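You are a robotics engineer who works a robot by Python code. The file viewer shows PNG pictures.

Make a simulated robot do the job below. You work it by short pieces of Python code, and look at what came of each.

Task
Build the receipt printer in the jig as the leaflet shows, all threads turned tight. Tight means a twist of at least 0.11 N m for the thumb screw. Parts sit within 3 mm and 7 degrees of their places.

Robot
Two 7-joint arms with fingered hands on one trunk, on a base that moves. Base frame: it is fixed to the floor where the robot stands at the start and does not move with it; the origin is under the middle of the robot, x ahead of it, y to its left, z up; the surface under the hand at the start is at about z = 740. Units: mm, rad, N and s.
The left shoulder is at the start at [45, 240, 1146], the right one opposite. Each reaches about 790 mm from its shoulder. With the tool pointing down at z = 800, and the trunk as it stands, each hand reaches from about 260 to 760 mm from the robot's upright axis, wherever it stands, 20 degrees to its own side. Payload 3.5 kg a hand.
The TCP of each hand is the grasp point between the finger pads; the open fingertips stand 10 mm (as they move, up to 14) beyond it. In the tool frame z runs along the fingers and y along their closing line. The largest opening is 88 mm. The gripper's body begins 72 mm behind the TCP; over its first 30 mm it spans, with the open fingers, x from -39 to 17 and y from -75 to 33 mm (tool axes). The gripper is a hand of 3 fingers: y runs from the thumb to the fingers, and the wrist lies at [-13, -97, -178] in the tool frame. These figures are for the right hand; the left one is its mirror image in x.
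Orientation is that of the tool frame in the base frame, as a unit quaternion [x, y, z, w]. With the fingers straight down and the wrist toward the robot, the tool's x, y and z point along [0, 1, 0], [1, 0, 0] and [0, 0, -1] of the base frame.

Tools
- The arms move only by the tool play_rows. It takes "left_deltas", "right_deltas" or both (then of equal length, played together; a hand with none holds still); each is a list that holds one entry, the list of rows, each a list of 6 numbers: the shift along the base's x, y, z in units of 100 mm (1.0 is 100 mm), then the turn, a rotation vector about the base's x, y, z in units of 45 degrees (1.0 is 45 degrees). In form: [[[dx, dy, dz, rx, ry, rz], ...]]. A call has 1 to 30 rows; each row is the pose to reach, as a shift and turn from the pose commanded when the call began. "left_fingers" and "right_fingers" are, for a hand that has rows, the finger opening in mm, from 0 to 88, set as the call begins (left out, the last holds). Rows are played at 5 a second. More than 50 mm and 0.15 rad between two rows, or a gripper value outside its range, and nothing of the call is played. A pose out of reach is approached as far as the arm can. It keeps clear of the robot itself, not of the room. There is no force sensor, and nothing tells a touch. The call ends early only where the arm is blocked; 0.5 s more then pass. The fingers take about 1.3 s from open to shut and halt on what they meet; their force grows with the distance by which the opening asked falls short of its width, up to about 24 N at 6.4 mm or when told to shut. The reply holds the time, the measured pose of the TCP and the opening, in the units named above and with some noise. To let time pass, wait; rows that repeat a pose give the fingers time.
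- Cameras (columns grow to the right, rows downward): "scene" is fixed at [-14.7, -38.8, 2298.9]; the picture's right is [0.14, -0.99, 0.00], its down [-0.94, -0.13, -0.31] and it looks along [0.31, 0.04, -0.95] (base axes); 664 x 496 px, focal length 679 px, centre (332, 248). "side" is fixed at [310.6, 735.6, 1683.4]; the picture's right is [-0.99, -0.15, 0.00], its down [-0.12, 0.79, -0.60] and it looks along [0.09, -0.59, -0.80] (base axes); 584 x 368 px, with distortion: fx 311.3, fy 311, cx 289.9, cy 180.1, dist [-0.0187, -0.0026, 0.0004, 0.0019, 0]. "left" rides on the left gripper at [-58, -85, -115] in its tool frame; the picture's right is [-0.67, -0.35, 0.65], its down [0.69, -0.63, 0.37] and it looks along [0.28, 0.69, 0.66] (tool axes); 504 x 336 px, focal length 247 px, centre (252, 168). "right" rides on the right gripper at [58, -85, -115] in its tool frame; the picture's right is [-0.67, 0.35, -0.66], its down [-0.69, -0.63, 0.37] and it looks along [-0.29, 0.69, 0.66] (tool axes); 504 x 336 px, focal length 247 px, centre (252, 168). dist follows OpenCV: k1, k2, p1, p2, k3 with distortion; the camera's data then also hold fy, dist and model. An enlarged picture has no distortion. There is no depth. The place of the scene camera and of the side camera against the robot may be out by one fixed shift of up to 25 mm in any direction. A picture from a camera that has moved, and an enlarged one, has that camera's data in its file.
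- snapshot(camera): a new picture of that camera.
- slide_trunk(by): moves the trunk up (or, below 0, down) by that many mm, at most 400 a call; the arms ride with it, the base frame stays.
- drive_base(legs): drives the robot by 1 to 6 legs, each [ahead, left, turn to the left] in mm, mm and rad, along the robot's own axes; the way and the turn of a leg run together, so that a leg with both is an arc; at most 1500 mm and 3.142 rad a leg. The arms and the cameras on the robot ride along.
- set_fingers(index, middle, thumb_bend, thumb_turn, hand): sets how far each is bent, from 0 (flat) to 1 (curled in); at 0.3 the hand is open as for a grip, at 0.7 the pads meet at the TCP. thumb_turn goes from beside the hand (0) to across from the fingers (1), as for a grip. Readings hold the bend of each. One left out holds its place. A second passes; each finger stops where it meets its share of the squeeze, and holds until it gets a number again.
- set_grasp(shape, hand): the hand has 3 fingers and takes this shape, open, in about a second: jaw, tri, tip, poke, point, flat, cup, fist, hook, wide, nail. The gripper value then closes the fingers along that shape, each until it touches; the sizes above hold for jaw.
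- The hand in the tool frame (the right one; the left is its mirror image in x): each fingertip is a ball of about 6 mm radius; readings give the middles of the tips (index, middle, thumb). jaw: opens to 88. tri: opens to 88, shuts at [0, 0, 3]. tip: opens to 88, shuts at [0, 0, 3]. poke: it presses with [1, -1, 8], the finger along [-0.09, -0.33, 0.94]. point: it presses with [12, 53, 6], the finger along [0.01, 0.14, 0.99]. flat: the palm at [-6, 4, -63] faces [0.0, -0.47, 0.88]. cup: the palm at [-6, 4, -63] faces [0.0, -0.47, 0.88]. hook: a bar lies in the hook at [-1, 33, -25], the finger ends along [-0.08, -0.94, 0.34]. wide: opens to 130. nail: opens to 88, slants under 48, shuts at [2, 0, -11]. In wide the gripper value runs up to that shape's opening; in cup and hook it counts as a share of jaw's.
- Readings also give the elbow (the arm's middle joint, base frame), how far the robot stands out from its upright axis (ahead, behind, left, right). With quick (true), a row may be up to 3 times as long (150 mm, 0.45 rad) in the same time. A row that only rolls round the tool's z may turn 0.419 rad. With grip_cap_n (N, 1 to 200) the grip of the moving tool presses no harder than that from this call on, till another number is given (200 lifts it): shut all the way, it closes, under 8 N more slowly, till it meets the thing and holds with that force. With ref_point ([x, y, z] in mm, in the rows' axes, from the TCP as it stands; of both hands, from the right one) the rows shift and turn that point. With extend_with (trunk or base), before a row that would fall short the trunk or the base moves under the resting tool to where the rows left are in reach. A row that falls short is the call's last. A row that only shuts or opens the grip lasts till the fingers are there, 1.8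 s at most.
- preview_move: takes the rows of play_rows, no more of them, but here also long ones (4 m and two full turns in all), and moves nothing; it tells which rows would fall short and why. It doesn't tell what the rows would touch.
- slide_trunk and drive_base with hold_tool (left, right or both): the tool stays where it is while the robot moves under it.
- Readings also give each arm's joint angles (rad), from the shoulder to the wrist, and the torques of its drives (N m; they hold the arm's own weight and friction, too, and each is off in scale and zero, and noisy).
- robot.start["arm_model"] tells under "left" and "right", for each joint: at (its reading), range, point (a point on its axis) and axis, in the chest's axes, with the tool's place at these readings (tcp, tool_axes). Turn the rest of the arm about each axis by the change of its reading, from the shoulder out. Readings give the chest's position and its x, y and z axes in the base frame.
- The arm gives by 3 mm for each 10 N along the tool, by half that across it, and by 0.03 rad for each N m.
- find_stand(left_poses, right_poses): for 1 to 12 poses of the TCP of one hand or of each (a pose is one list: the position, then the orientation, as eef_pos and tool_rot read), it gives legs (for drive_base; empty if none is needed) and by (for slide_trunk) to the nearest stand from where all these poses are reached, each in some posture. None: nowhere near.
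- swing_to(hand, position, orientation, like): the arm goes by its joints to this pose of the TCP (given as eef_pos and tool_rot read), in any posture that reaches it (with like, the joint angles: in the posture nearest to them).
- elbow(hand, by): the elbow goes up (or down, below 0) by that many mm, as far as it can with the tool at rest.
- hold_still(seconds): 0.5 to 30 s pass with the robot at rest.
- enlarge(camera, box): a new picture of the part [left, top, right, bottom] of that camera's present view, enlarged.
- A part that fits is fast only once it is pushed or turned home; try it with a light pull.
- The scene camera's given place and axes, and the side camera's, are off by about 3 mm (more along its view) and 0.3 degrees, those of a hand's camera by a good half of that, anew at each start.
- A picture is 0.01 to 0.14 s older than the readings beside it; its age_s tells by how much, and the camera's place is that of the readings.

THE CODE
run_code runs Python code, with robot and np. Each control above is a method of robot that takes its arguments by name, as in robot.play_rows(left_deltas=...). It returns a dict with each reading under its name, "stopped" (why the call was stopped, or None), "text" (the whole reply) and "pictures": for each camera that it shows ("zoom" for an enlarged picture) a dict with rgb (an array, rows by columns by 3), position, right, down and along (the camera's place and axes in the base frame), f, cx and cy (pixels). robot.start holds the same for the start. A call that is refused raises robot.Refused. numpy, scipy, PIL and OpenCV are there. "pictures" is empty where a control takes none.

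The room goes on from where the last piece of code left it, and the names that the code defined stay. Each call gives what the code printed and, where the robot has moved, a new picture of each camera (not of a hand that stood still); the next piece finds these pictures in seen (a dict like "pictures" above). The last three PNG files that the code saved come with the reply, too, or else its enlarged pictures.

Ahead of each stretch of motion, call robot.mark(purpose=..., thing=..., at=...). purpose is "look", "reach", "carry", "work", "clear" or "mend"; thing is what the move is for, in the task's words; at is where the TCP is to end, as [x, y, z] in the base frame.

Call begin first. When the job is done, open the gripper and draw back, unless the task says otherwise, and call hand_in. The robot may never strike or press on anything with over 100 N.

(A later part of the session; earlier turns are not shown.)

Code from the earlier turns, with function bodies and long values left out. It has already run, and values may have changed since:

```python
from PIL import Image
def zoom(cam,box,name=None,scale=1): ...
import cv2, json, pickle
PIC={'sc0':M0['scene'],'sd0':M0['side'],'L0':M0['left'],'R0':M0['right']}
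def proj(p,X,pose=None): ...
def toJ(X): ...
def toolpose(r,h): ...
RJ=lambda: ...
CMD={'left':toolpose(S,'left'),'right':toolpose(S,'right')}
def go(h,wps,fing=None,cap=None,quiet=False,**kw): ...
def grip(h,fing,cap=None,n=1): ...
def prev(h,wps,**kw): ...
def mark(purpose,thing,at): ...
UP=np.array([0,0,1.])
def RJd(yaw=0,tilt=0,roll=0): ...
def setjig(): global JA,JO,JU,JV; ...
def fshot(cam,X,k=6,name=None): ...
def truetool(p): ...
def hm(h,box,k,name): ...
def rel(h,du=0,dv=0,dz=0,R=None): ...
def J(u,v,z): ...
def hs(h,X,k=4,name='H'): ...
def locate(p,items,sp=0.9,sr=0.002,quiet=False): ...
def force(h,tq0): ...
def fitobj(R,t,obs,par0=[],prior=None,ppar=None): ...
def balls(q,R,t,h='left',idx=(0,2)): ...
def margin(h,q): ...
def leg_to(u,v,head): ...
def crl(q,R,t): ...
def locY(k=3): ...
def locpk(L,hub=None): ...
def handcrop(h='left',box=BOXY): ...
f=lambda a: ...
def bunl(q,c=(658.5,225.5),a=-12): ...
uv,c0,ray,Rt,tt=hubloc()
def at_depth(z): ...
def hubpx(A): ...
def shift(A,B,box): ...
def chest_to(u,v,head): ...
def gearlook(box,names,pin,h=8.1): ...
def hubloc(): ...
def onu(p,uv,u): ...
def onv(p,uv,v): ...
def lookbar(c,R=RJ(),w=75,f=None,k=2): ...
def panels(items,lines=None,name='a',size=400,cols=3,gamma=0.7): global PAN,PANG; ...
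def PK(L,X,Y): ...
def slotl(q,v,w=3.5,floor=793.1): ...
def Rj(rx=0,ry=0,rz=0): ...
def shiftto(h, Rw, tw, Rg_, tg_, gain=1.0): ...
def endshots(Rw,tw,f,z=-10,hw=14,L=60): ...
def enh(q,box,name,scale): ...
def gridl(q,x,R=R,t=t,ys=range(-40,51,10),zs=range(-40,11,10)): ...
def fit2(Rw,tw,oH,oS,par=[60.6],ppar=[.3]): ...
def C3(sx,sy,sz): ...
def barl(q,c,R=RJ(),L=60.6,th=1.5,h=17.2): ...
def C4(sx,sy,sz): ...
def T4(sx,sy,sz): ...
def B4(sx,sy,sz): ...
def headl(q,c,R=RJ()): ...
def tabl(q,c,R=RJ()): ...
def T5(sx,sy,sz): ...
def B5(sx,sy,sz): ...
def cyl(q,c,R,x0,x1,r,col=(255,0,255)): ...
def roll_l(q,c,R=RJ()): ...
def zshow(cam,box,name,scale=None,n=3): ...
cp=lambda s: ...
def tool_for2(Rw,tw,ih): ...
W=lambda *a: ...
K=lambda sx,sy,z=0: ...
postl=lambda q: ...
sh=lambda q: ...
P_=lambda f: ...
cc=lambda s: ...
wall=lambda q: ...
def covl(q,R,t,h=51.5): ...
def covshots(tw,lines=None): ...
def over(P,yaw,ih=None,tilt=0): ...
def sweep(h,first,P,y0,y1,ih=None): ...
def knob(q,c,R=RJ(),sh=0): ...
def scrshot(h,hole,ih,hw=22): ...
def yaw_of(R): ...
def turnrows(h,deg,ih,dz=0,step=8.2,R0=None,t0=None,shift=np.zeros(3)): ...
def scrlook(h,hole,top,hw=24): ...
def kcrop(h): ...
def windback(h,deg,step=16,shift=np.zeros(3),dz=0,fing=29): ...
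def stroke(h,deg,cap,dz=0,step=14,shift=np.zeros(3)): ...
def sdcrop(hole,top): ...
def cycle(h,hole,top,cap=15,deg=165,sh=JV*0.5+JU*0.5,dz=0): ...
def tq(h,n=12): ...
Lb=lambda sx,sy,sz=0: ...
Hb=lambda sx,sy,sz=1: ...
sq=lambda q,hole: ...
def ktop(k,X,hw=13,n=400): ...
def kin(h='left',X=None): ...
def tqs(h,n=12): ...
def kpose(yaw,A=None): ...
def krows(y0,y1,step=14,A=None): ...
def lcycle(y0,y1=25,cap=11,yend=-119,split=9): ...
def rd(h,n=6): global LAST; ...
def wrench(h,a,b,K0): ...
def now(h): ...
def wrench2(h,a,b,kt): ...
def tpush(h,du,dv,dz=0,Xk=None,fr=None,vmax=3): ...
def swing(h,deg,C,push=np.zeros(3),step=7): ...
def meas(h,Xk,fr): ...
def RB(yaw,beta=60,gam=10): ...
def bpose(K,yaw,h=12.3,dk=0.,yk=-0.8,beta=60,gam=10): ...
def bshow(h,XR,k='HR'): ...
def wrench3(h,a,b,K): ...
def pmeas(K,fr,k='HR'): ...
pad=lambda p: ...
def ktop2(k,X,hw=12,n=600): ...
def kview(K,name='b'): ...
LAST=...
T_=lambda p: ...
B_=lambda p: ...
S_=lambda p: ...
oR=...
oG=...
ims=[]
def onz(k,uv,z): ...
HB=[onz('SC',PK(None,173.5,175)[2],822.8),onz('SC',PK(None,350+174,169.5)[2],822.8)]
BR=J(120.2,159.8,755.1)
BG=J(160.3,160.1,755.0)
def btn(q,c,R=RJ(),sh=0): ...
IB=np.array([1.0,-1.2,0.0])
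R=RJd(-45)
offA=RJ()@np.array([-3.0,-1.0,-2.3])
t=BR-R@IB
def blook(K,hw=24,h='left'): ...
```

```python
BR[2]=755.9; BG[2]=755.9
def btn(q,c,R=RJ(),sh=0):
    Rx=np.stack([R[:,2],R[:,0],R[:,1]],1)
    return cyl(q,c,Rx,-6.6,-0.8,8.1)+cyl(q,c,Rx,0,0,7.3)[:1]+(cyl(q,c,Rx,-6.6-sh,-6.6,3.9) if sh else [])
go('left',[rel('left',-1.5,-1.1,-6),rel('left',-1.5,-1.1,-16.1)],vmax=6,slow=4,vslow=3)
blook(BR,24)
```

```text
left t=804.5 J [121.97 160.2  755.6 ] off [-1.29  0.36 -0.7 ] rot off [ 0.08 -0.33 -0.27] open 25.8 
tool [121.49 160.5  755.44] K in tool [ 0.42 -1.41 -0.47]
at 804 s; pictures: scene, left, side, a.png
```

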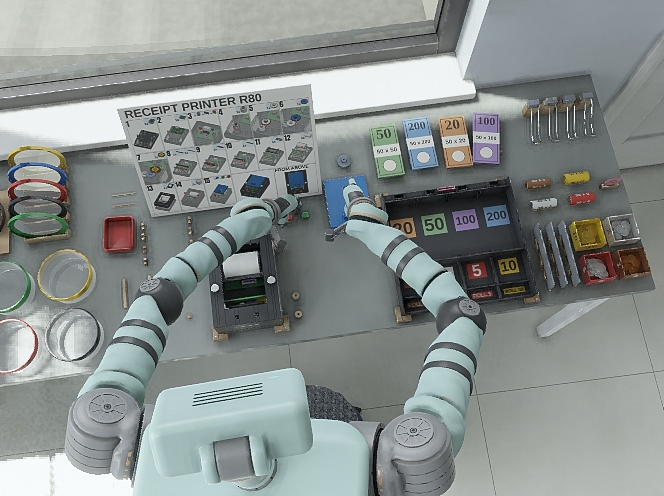

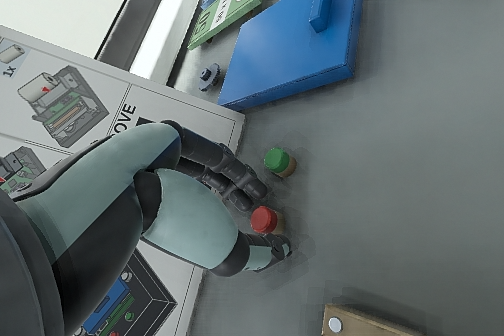

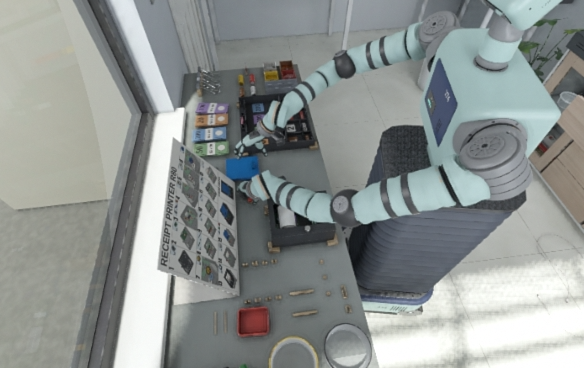

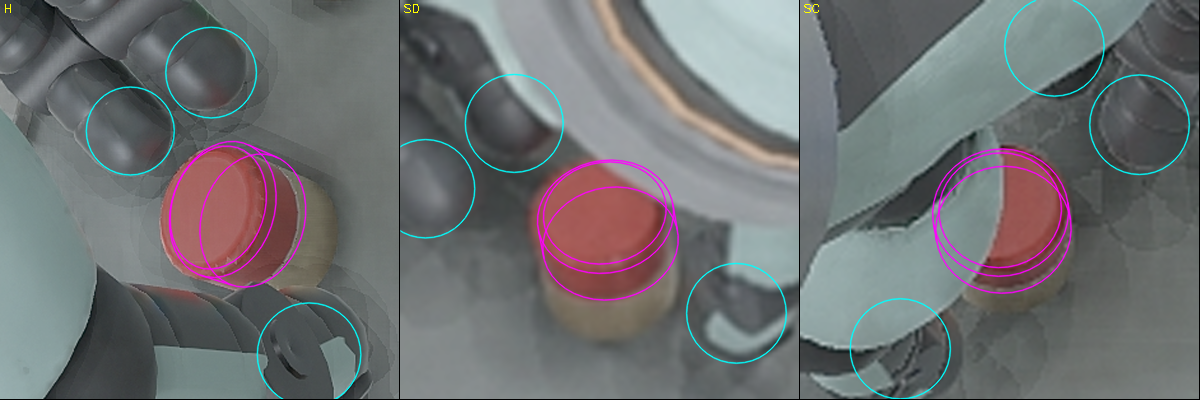

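```python
grip('left',0,cap=5); print(LAST['left_fingertips'])
mark('carry','red button',HB[0]+UP*12)
go('left',[rel('left',0,0,22)],vmax=6,slow0=6)
R_,t_=toolpose(LAST,'left'); K=t_+R_@np.array([1.2,-1.3,-0.5]); print(LAST['left_fingertips'])
blook(K,26)
hs('right',K,5,'HR'); panels([('HR',K-UP*8,30)],size=450,cols=1,name='b')
```

```text
left t=805.6 J [122.15 160.46 755.8 ] off [-1.11  0.62 -0.5 ] rot off [ 0.08 -0.33 -0.27] open 8.7 
[[-5.0, 10.8, 3.7], [8.8, 7.5, 4.3], [-0.2, -14.7, 2.9]]
left t=807.5 J [122.3  159.58 779.3 ] off [-0.95 -0.26  1.  ] rot off [ 0.08 -0.33 -0.27] open 5.5 
[[-4.6, 8.2, 4.4], [9.1, 9.3, 3.2], [0.1, -13.0, 3.6]]
tool [121.42 159.7  779.2 ] K in tool [ 0.49 -0.75 -0.59]
at 807 s; pictures: scene, left, side, a.png, b.png
```

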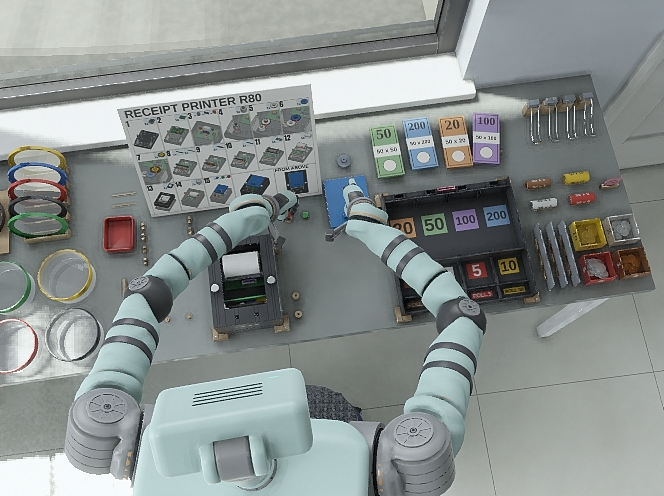

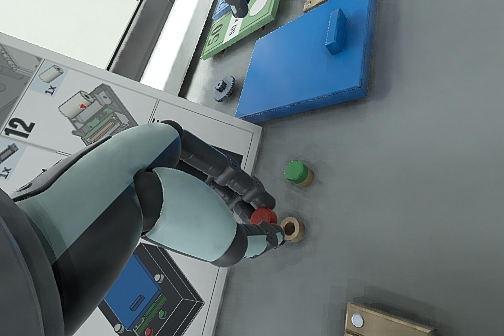

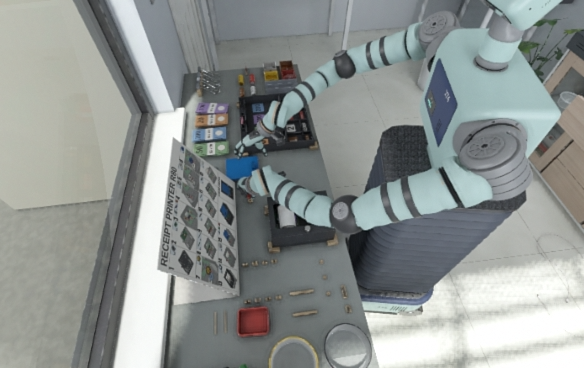

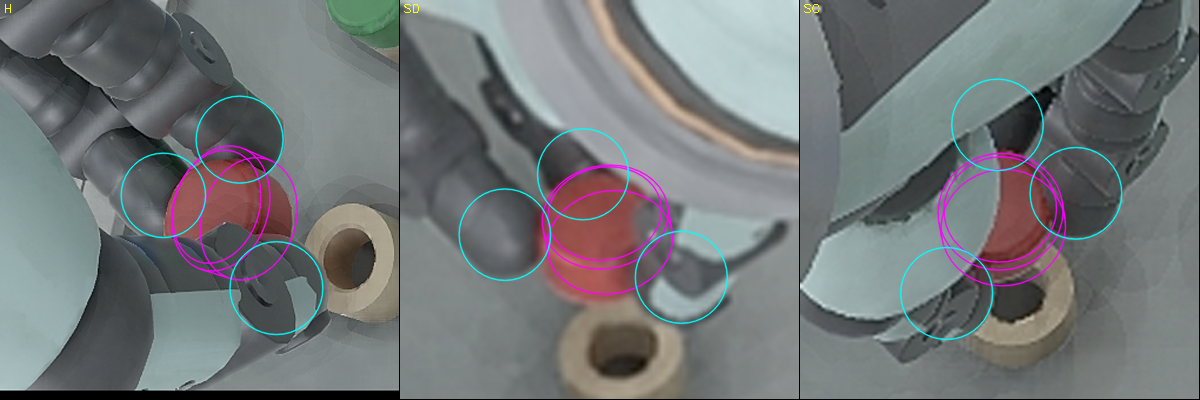

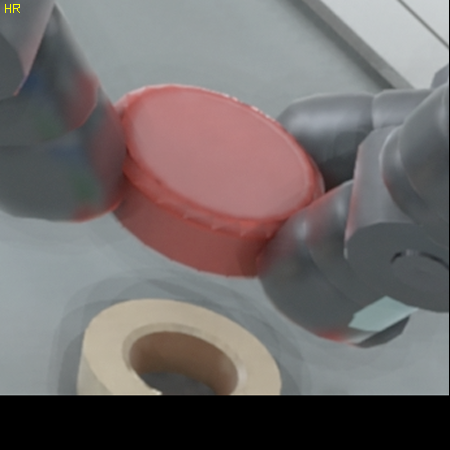

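```python
panels([(k_,K-UP*4,18) for k_ in('H','HR','SD')],size=450,cols=3,lines=None)
panels([(k_,K-UP*4,18) for k_ in('H','HR','SD')],size=450,cols=3,lines=lambda q: btn(q,K),name='b')
```

```text
at 807 s; pictures: a.png, b.png
```

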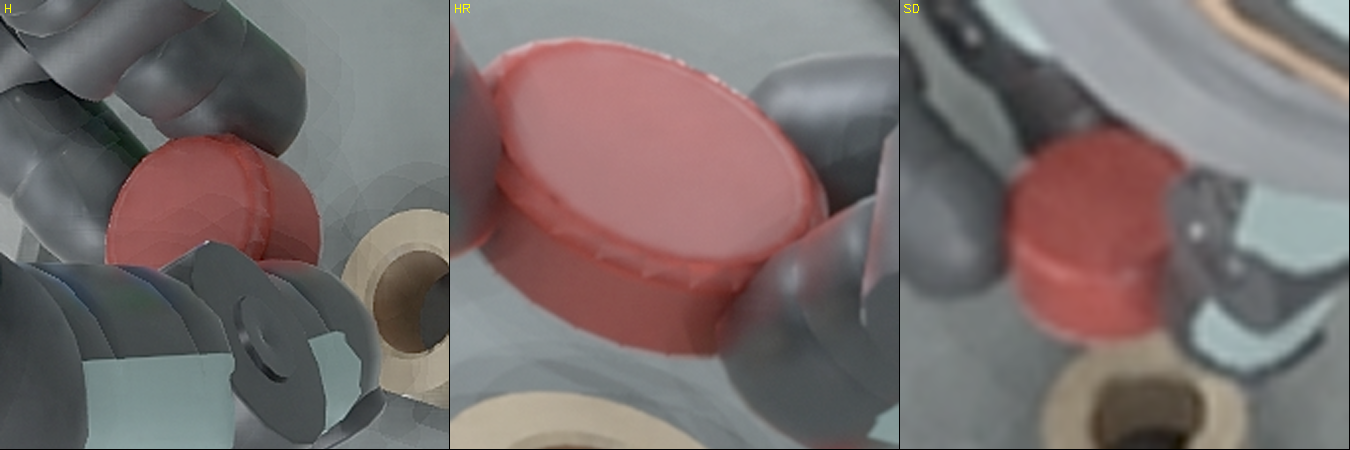

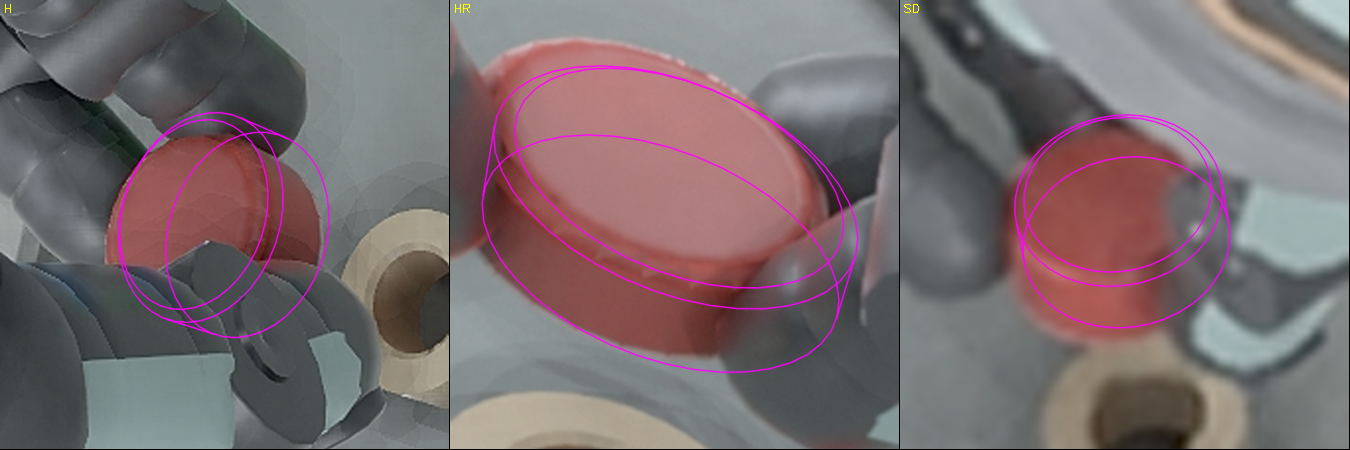

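```python
Tb=('c',7.1,0);Sb=('c',8.0,-0.9);Bb=('c',8.0,-6.5)
obs=[PK(Sb,106,240),PK(Sb,120,190),PK(Sb,160,147),PK(Sb,205,134),PK(Tb,248,205),PK(Tb,240,170),PK(Sb,270,205),PK(Sb,262,165),PK(Bb,320,240),PK(Bb,314,205),PK(Bb,295,172),
PK(Sb,580,39),PK(Sb,700,72),PK(Sb,790,135),PK(Sb,828,210),PK(Sb,505,185),PK(Sb,590,255),PK(Sb,690,287),PK(Tb,560,205),PK(Tb,700,258),PK(Bb,482,250),PK(Bb,580,322),PK(Bb,690,354),
PK(Sb,1105,128),PK(Sb,1008,210),PK(Sb,1090,282),PK(Bb,1090,343),PK(Bb,1025,315)]
Rb,tb=fitobj(RJ(),K,obs,prior=[3,3,3,.3,.3,.001])
R_,t_=truetool('H'); IHB=(R_.T@Rb,R_.T@(tb-t_)); print(IHB[1],IHB[0][:,2])
panels([(k_,K-UP*4,18) for k_ in('H','HR','SD')],size=450,cols=3,lines=lambda q: btn(q,tb,Rb),name='b')
```

```text
res/sigma [ 4.4  5.1  2.7 -0.3 -7.3 -4.3 -4.  -0.5 -0.2 -0.9 -0.6  1.4 -1.3 -2.2 -3.1 -1.   2.9  3.1 -0.2 -1.4  5.1  4.5  6.1  2.   2.6 -5.4  1.3  4.6] par []
J [118.93 159.61 779.93] rot [ 1.    0.64 -0.  ]
[ 1.69 -1.82 -0.74] [-0.02  0.   -1.  ]
at 807 s; pictures: b.png
```

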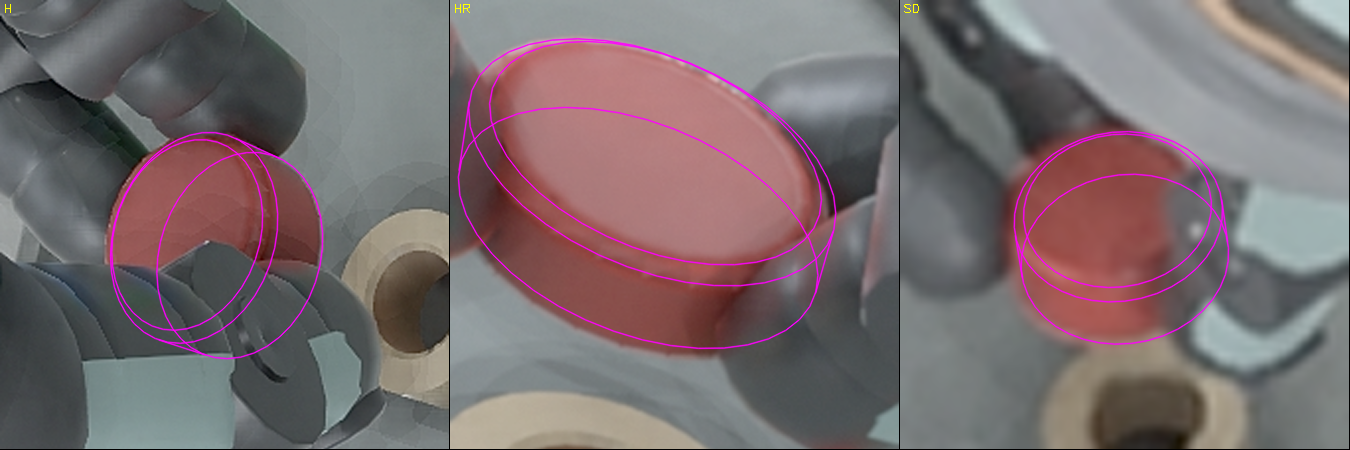

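```python
import inspect
print(IHB, HB, BG, CMD)
a=robot.snapshot(camera='scene'); Image.fromarray(a['pictures']['scene']['rgb']).resize((1328,992),Image.LANCZOS).save('sc.png')
a=robot.snapshot(camera='side'); Image.fromarray(a['pictures']['side']['rgb']).resize((1168,736),Image.LANCZOS).save('sd.png')
```

```text
(array([[-0.71,  0.71, -0.02],
       [ 0.71,  0.71,  0.  ],
       [ 0.02, -0.02, -1.  ]]), array([ 1.69, -1.82, -0.74])) [array([285.26, 215.47, 822.8 ]), array([297.89, 173.19, 822.8 ])] [570.36 110.54 755.9 ] {'left': (array([[ 0.48,  0.88,  0.  ],
       [ 0.88, -0.48,  0.  ],
       [ 0.  ,  0.  , -1.  ]]), array([559.53, 145.96, 778.3 ])), 'right': (array([[-0.29,  0.96,  0.05],
       [ 0.96,  0.29,  0.01],
       [-0.  ,  0.05, -1.  ]]), array([580.86,   0.45, 821.  ]))}
at 807 s; pictures: sc.png, sd.png
```

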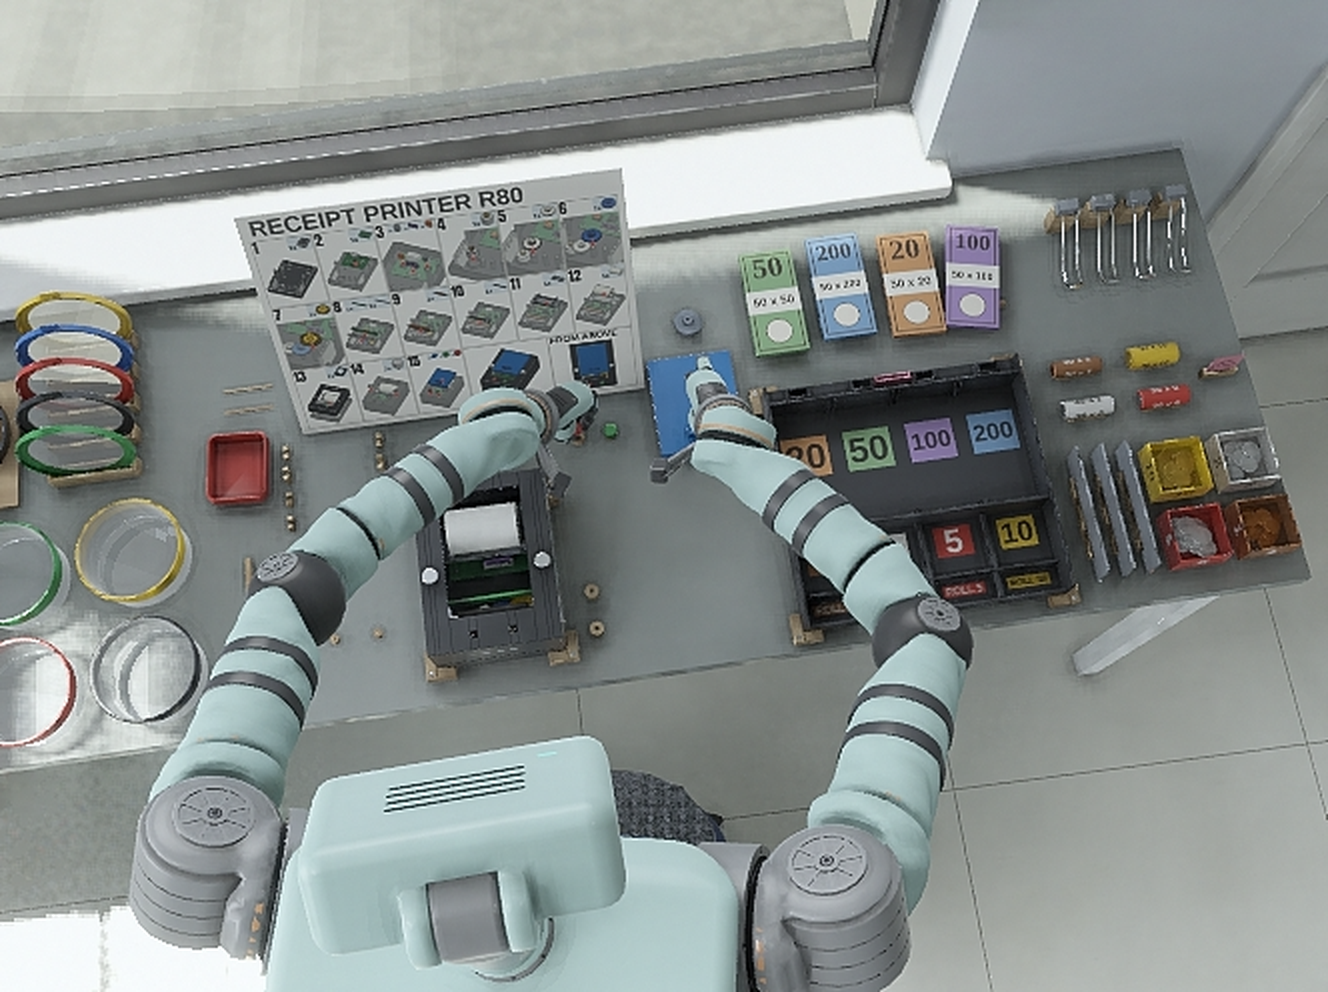

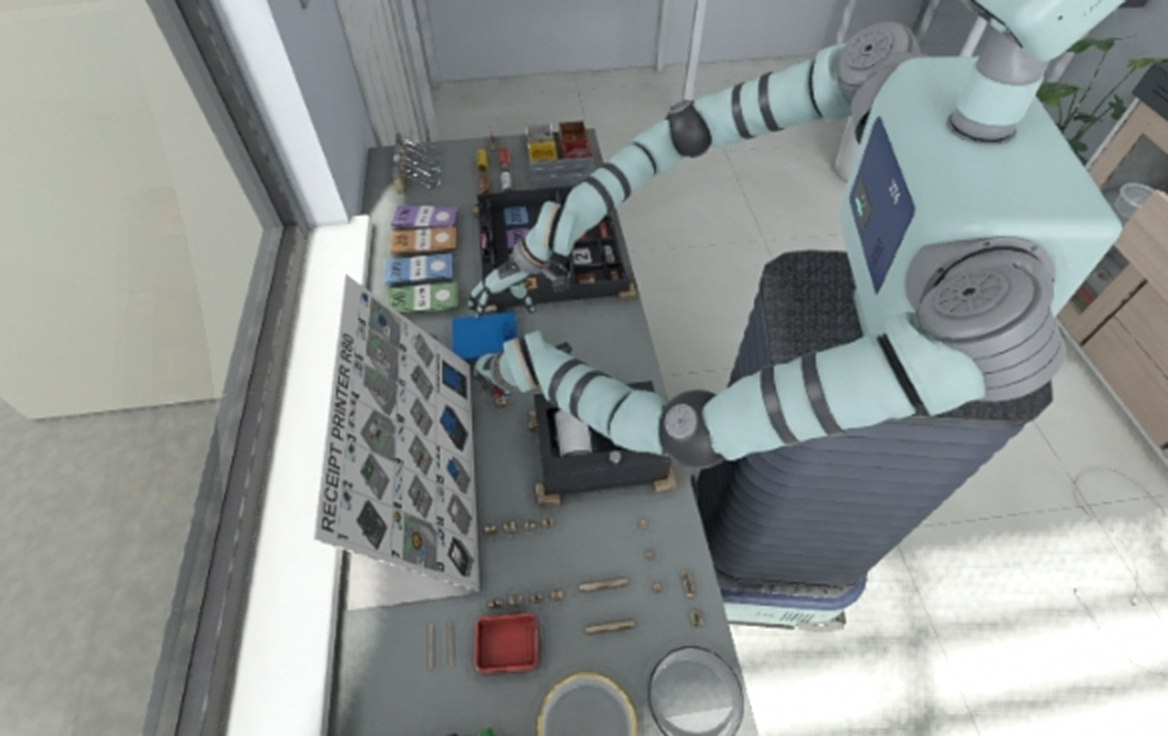

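```python
zshow('scene',[200,160,325,215],'lf',scale=2.0)
R_,t_=toolpose(LAST,'left'); K=t_+R_@IHB[1]
hs('left',K-UP*5,4,'H'); Rt,tt=truetool('H'); K=tt+Rt@IHB[1]; print(toJ(K))
fshot('side',K,6,name='SD'); fshot('scene',K,6,name='SC')
panels([(k_,K-UP*5,24) for k_ in('H','SD','SC')],lines=lambda q: btn(q,K,sh=8)+balls(q,Rt,tt,'left',(0,1,2)),size=500)
Rg=RJd(-45)
tg=HB[0]+UP*26-Rg@IHB[1]
print(toJ(tg))
wp=[(J(112,145,870),Rg,50),(tg+UP*25+JV*15+JU*10,Rg,25),(tg,Rg)]
prev('left',wp)
```

```text
[118.93 159.61 779.93]
[-19.24 -83.02 848.06]
12 rows: every row is in reach
left fingertips at the last pose, as now bent (base frame): [[291.0, 206.0, 843.0], [298.0, 218.0, 844.0], [275.0, 221.0, 844.0]]
at 807 s; pictures: scene, side, lf.png, a.png
```

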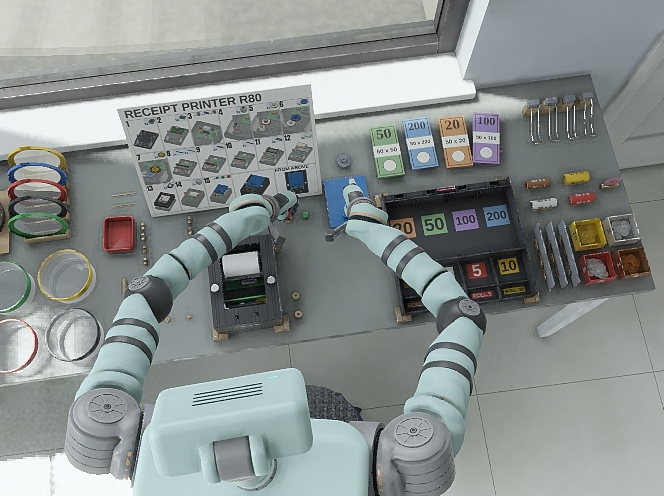

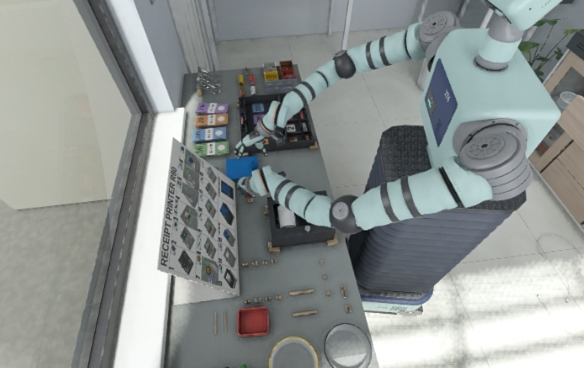

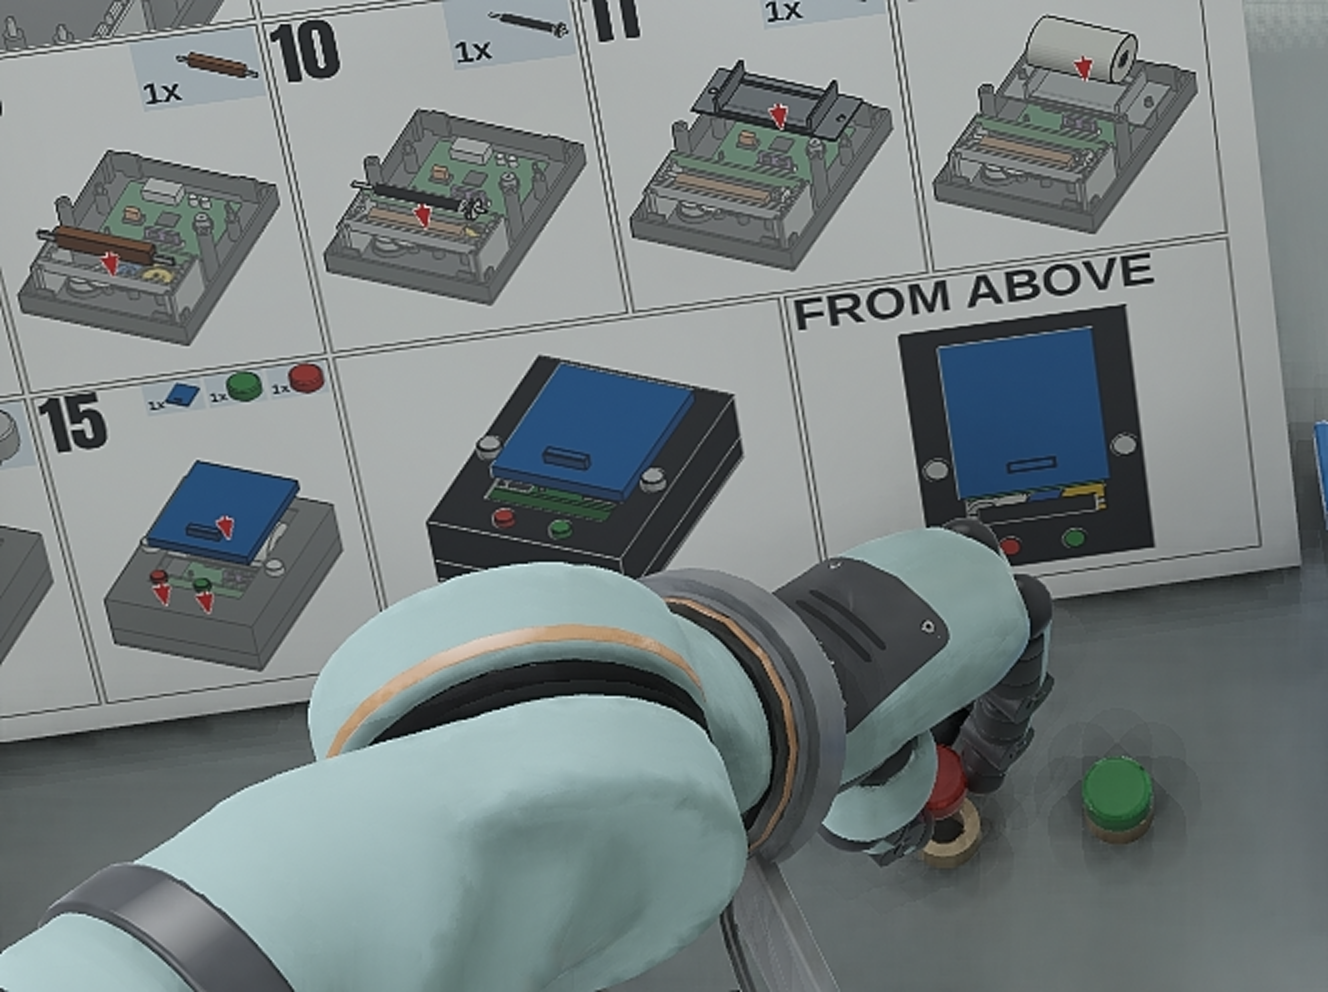

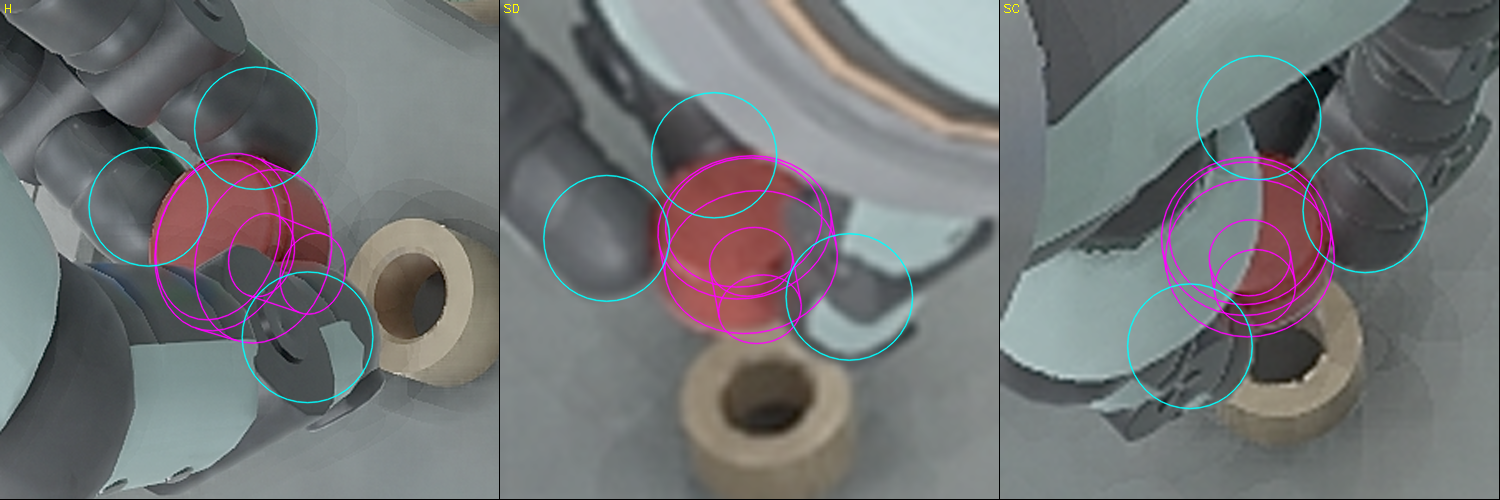

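```python
tg=HB[0]+UP*22-Rg@IHB[1]
mark('carry','red button',tg)
wp=[(J(112,145,872),Rg,45),(tg+UP*26+JV*18+JU*10,Rg,25),(tg,Rg)]
go('left',wp,vmax=36,slow=10,vslow=8)
def bhole(i,hw=22,size=500):
    global Rt,tt,K
    R_,t_=toolpose(LAST,'left'); K=t_+R_@IHB[1]; M=(K+HB[i])/2
    hs('left',M,4,'H'); Rt,tt=truetool('H'); K=tt+Rt@IHB[1]; print('button top',toJ(K),'hole',toJ(HB[i]))
    fshot('side',M,6,name='SD'); fshot('scene',M,6,name='SC')
    def L(q):
        o=btn(q,K,Rt@IHB[0],sh=5)
        for H_ in HB: o.append(proj(q,np.array([H_+JU*a*4.25+JV*b*4.25 for a,b in((-1,-1),(1,-1),(1,1),(-1,1),(-1,-1))])))
        return o
    panels([(k_,M,hw) for k_ in('H','SD','SC')],lines=L,size=size,name='a')
    panels([(k_,M,hw) for k_ in('H','SD','SC')],size=size,name='b')
bhole(0)
```

```text
left t=811.4 J [-20.68 -81.93 842.3 ] off [-1.43  1.09 -1.76] rot off [ 0.08 -0.33 -0.27] open 6.5 
button top [-23.29 -82.25 843.8 ] hole [-21.73 -83.12 822.8 ]
at 811 s; pictures: scene, left, side, a.png, b.png
```

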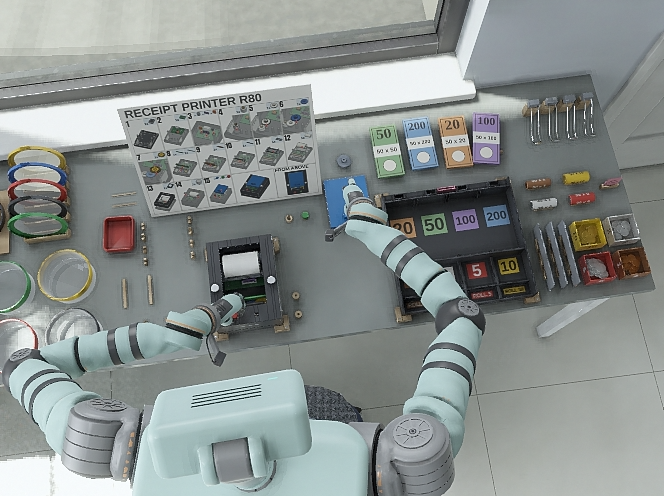

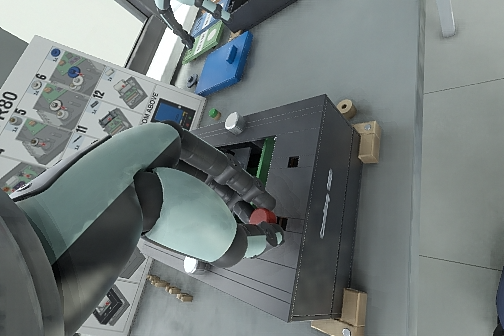

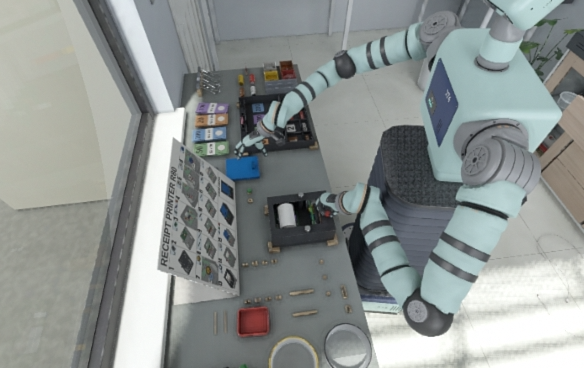

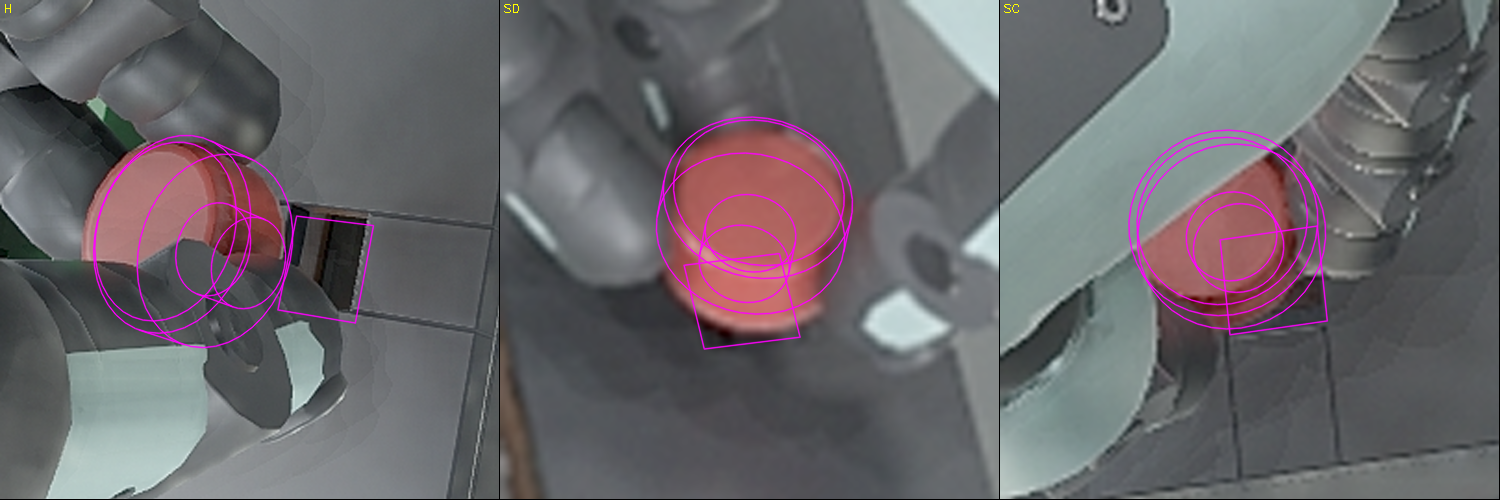

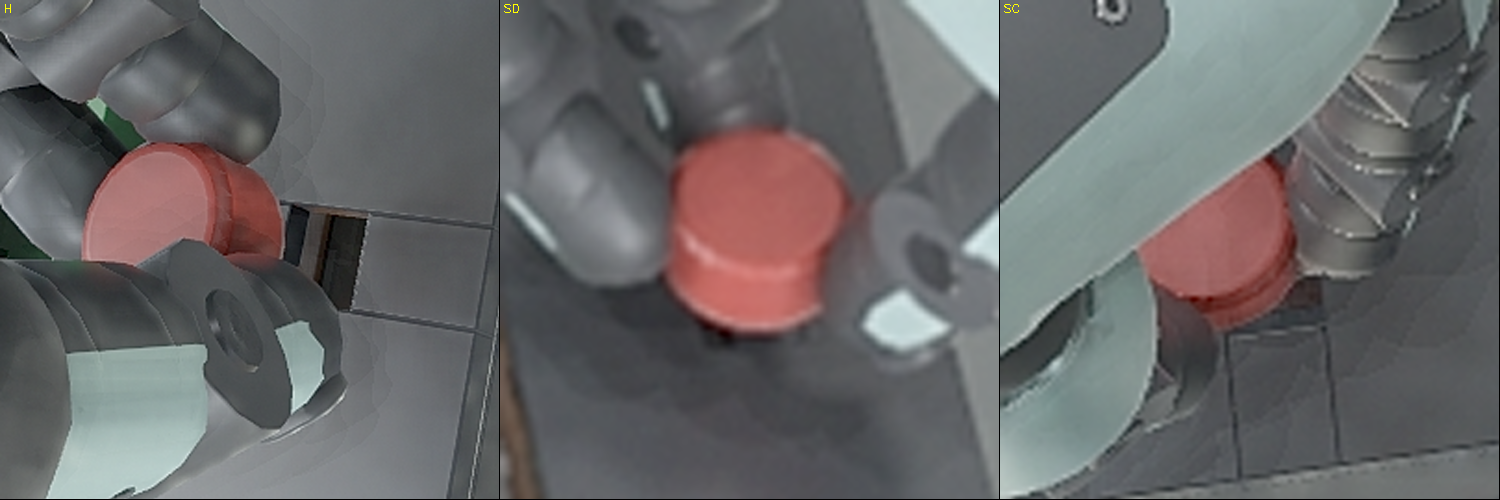

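```python
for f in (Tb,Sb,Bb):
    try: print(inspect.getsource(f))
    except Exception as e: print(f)
c0=lambda i,a,b: HB[i]+JU*a*4.25+JV*b*4.25
it=[(c0(0,1,-1),PK(None,369,213)[2]),(c0(0,-1,-1),PK(None,351,311)[2]),(c0(0,1,1),PK(None,291,204)[2])]
locate('H',it)
obs=[PK(Tb,90,235),PK(Tb,115,175),PK(Tb,165,147),PK(Tb,205,170),PK(Tb,217,215),
     PK(Bb,283,235),PK(Bb,272,190),PK(Bb,250,166),PK(Sb,84,240),PK(Sb,170,142),
     PK(Sb,760,129),PK(Sb,672,190),PK(Sb,849,200),PK(Sb,700,145),PK(Sb,825,147),PK(Bb,750,332),PK(Bb,690,308),PK(Bb,810,312),PK(Bb,667,265),
     PK(Sb,1296,225),PK(Bb,1225,329),PK(Bb,1280,300),PK(Tb,1205,299),PK(Tb,1260,277),PK(Tb,1160,280)]
Rb,tb=fitobj(Rt@IHB[0],K,obs,par0=[8.05,6.5],prior=[3,3,3,.05,.05,.001])
panels([(k_,(K+HB[0])/2,22) for k_ in('H','SD','SC')],lines=lambda q: btn(q,tb,Rb,sh=5)+[proj(q,np.array([c0(0,a,b) for a,b in((-1,-1),(1,-1),(1,1),(-1,1),(-1,-1))]))],size=500,name='a')
```

```text
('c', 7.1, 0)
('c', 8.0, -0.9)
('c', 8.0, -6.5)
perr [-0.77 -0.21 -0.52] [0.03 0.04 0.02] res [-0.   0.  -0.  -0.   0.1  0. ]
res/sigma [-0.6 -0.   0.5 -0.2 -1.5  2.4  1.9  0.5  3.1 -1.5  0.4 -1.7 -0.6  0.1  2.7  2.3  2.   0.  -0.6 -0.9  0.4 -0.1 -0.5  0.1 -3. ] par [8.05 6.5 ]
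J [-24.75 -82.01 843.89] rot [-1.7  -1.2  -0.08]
at 811 s; pictures: a.png
```

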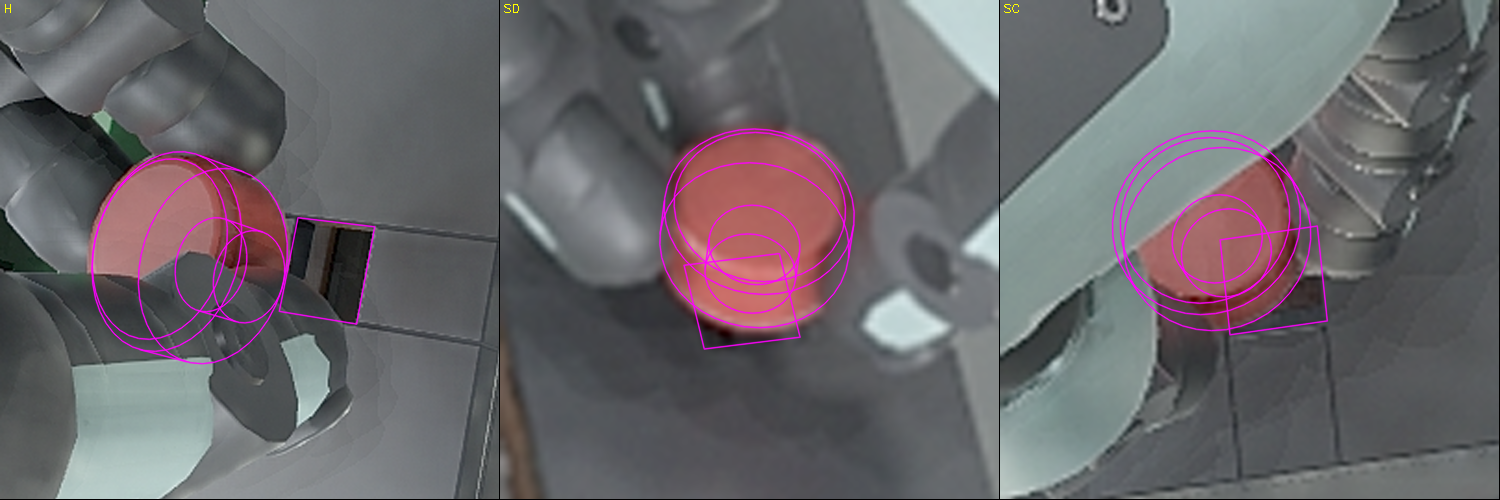

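```python
Rt,tt=truetool('H'); IHB=(Rt.T@Rb,Rt.T@(tb-tt)); print(IHB[1])
w=rel('left',2.9,-1.1,-5.5)
mark('carry','red button',w[0])
go('left',[w],vmax=4)
bhole(0)
```

```text
[ 2.45 -1.89 -1.42]
left t=812.8 J [-17.53 -83.29 837.9 ] off [-1.19  0.83 -0.66] rot off [ 0.08 -0.33 -0.27] open 5.4 
button top [-21.03 -83.24 839.45] hole [-21.73 -83.12 822.8 ]
at 813 s; pictures: scene, left, side, a.png, b.png
```

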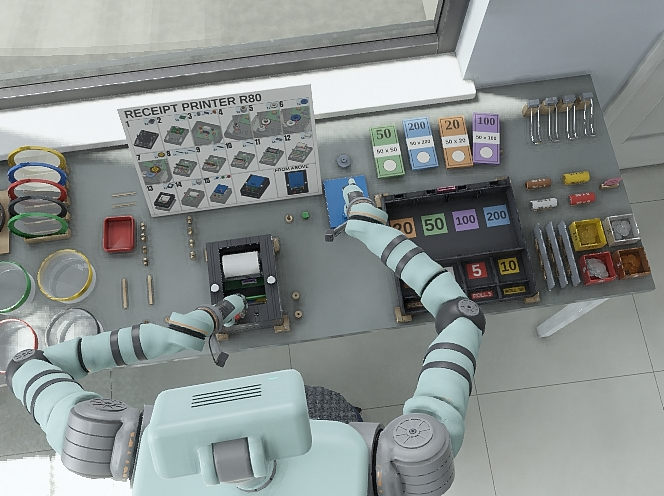

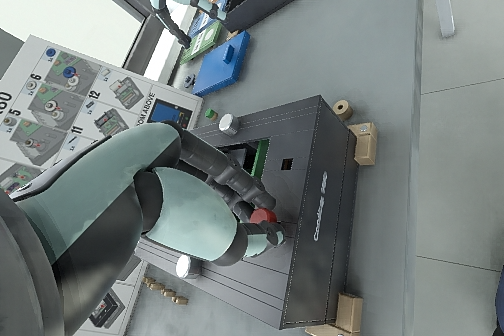

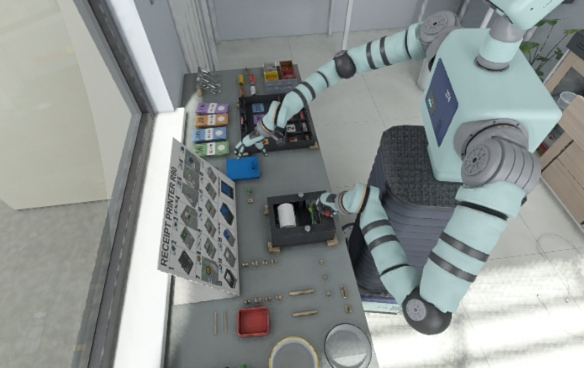

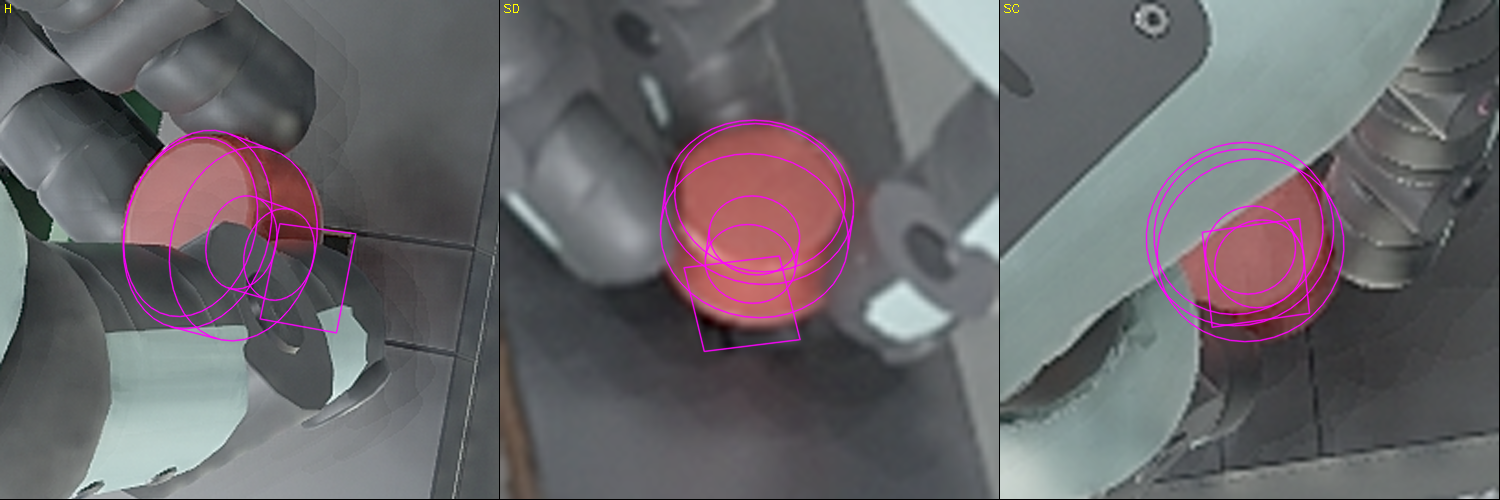

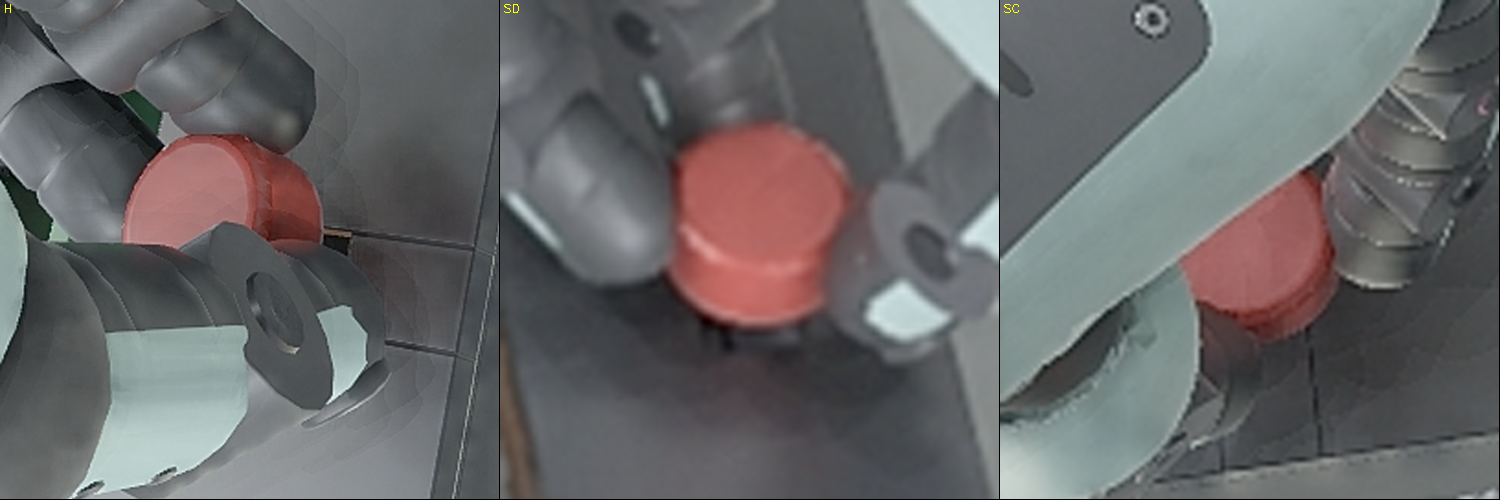

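```python
tq0=now('left')[0]
w=rel('left',-0.2,0.1,-6.8)
mark('carry','red button',w[0])
go('left',[w],vmax=3)
print(force('left',tq0), LAST['left_fingertips'])
bhole(0)
```

```text
left t=813.8 J [-18.15 -82.9  834.2 ] off [-1.6   1.13  2.44] rot off [ 0.11 -0.44 -0.27] open 5.3 
[-1.08 -0.08  6.32] [[-4.6, 8.2, 4.4], [9.1, 9.3, 3.2], [0.1, -13.0, 3.6]]
button top [-21.25 -82.9  834.16] hole [-21.73 -83.12 822.8 ]
at 814 s; pictures: scene, left, side, a.png, b.png
```

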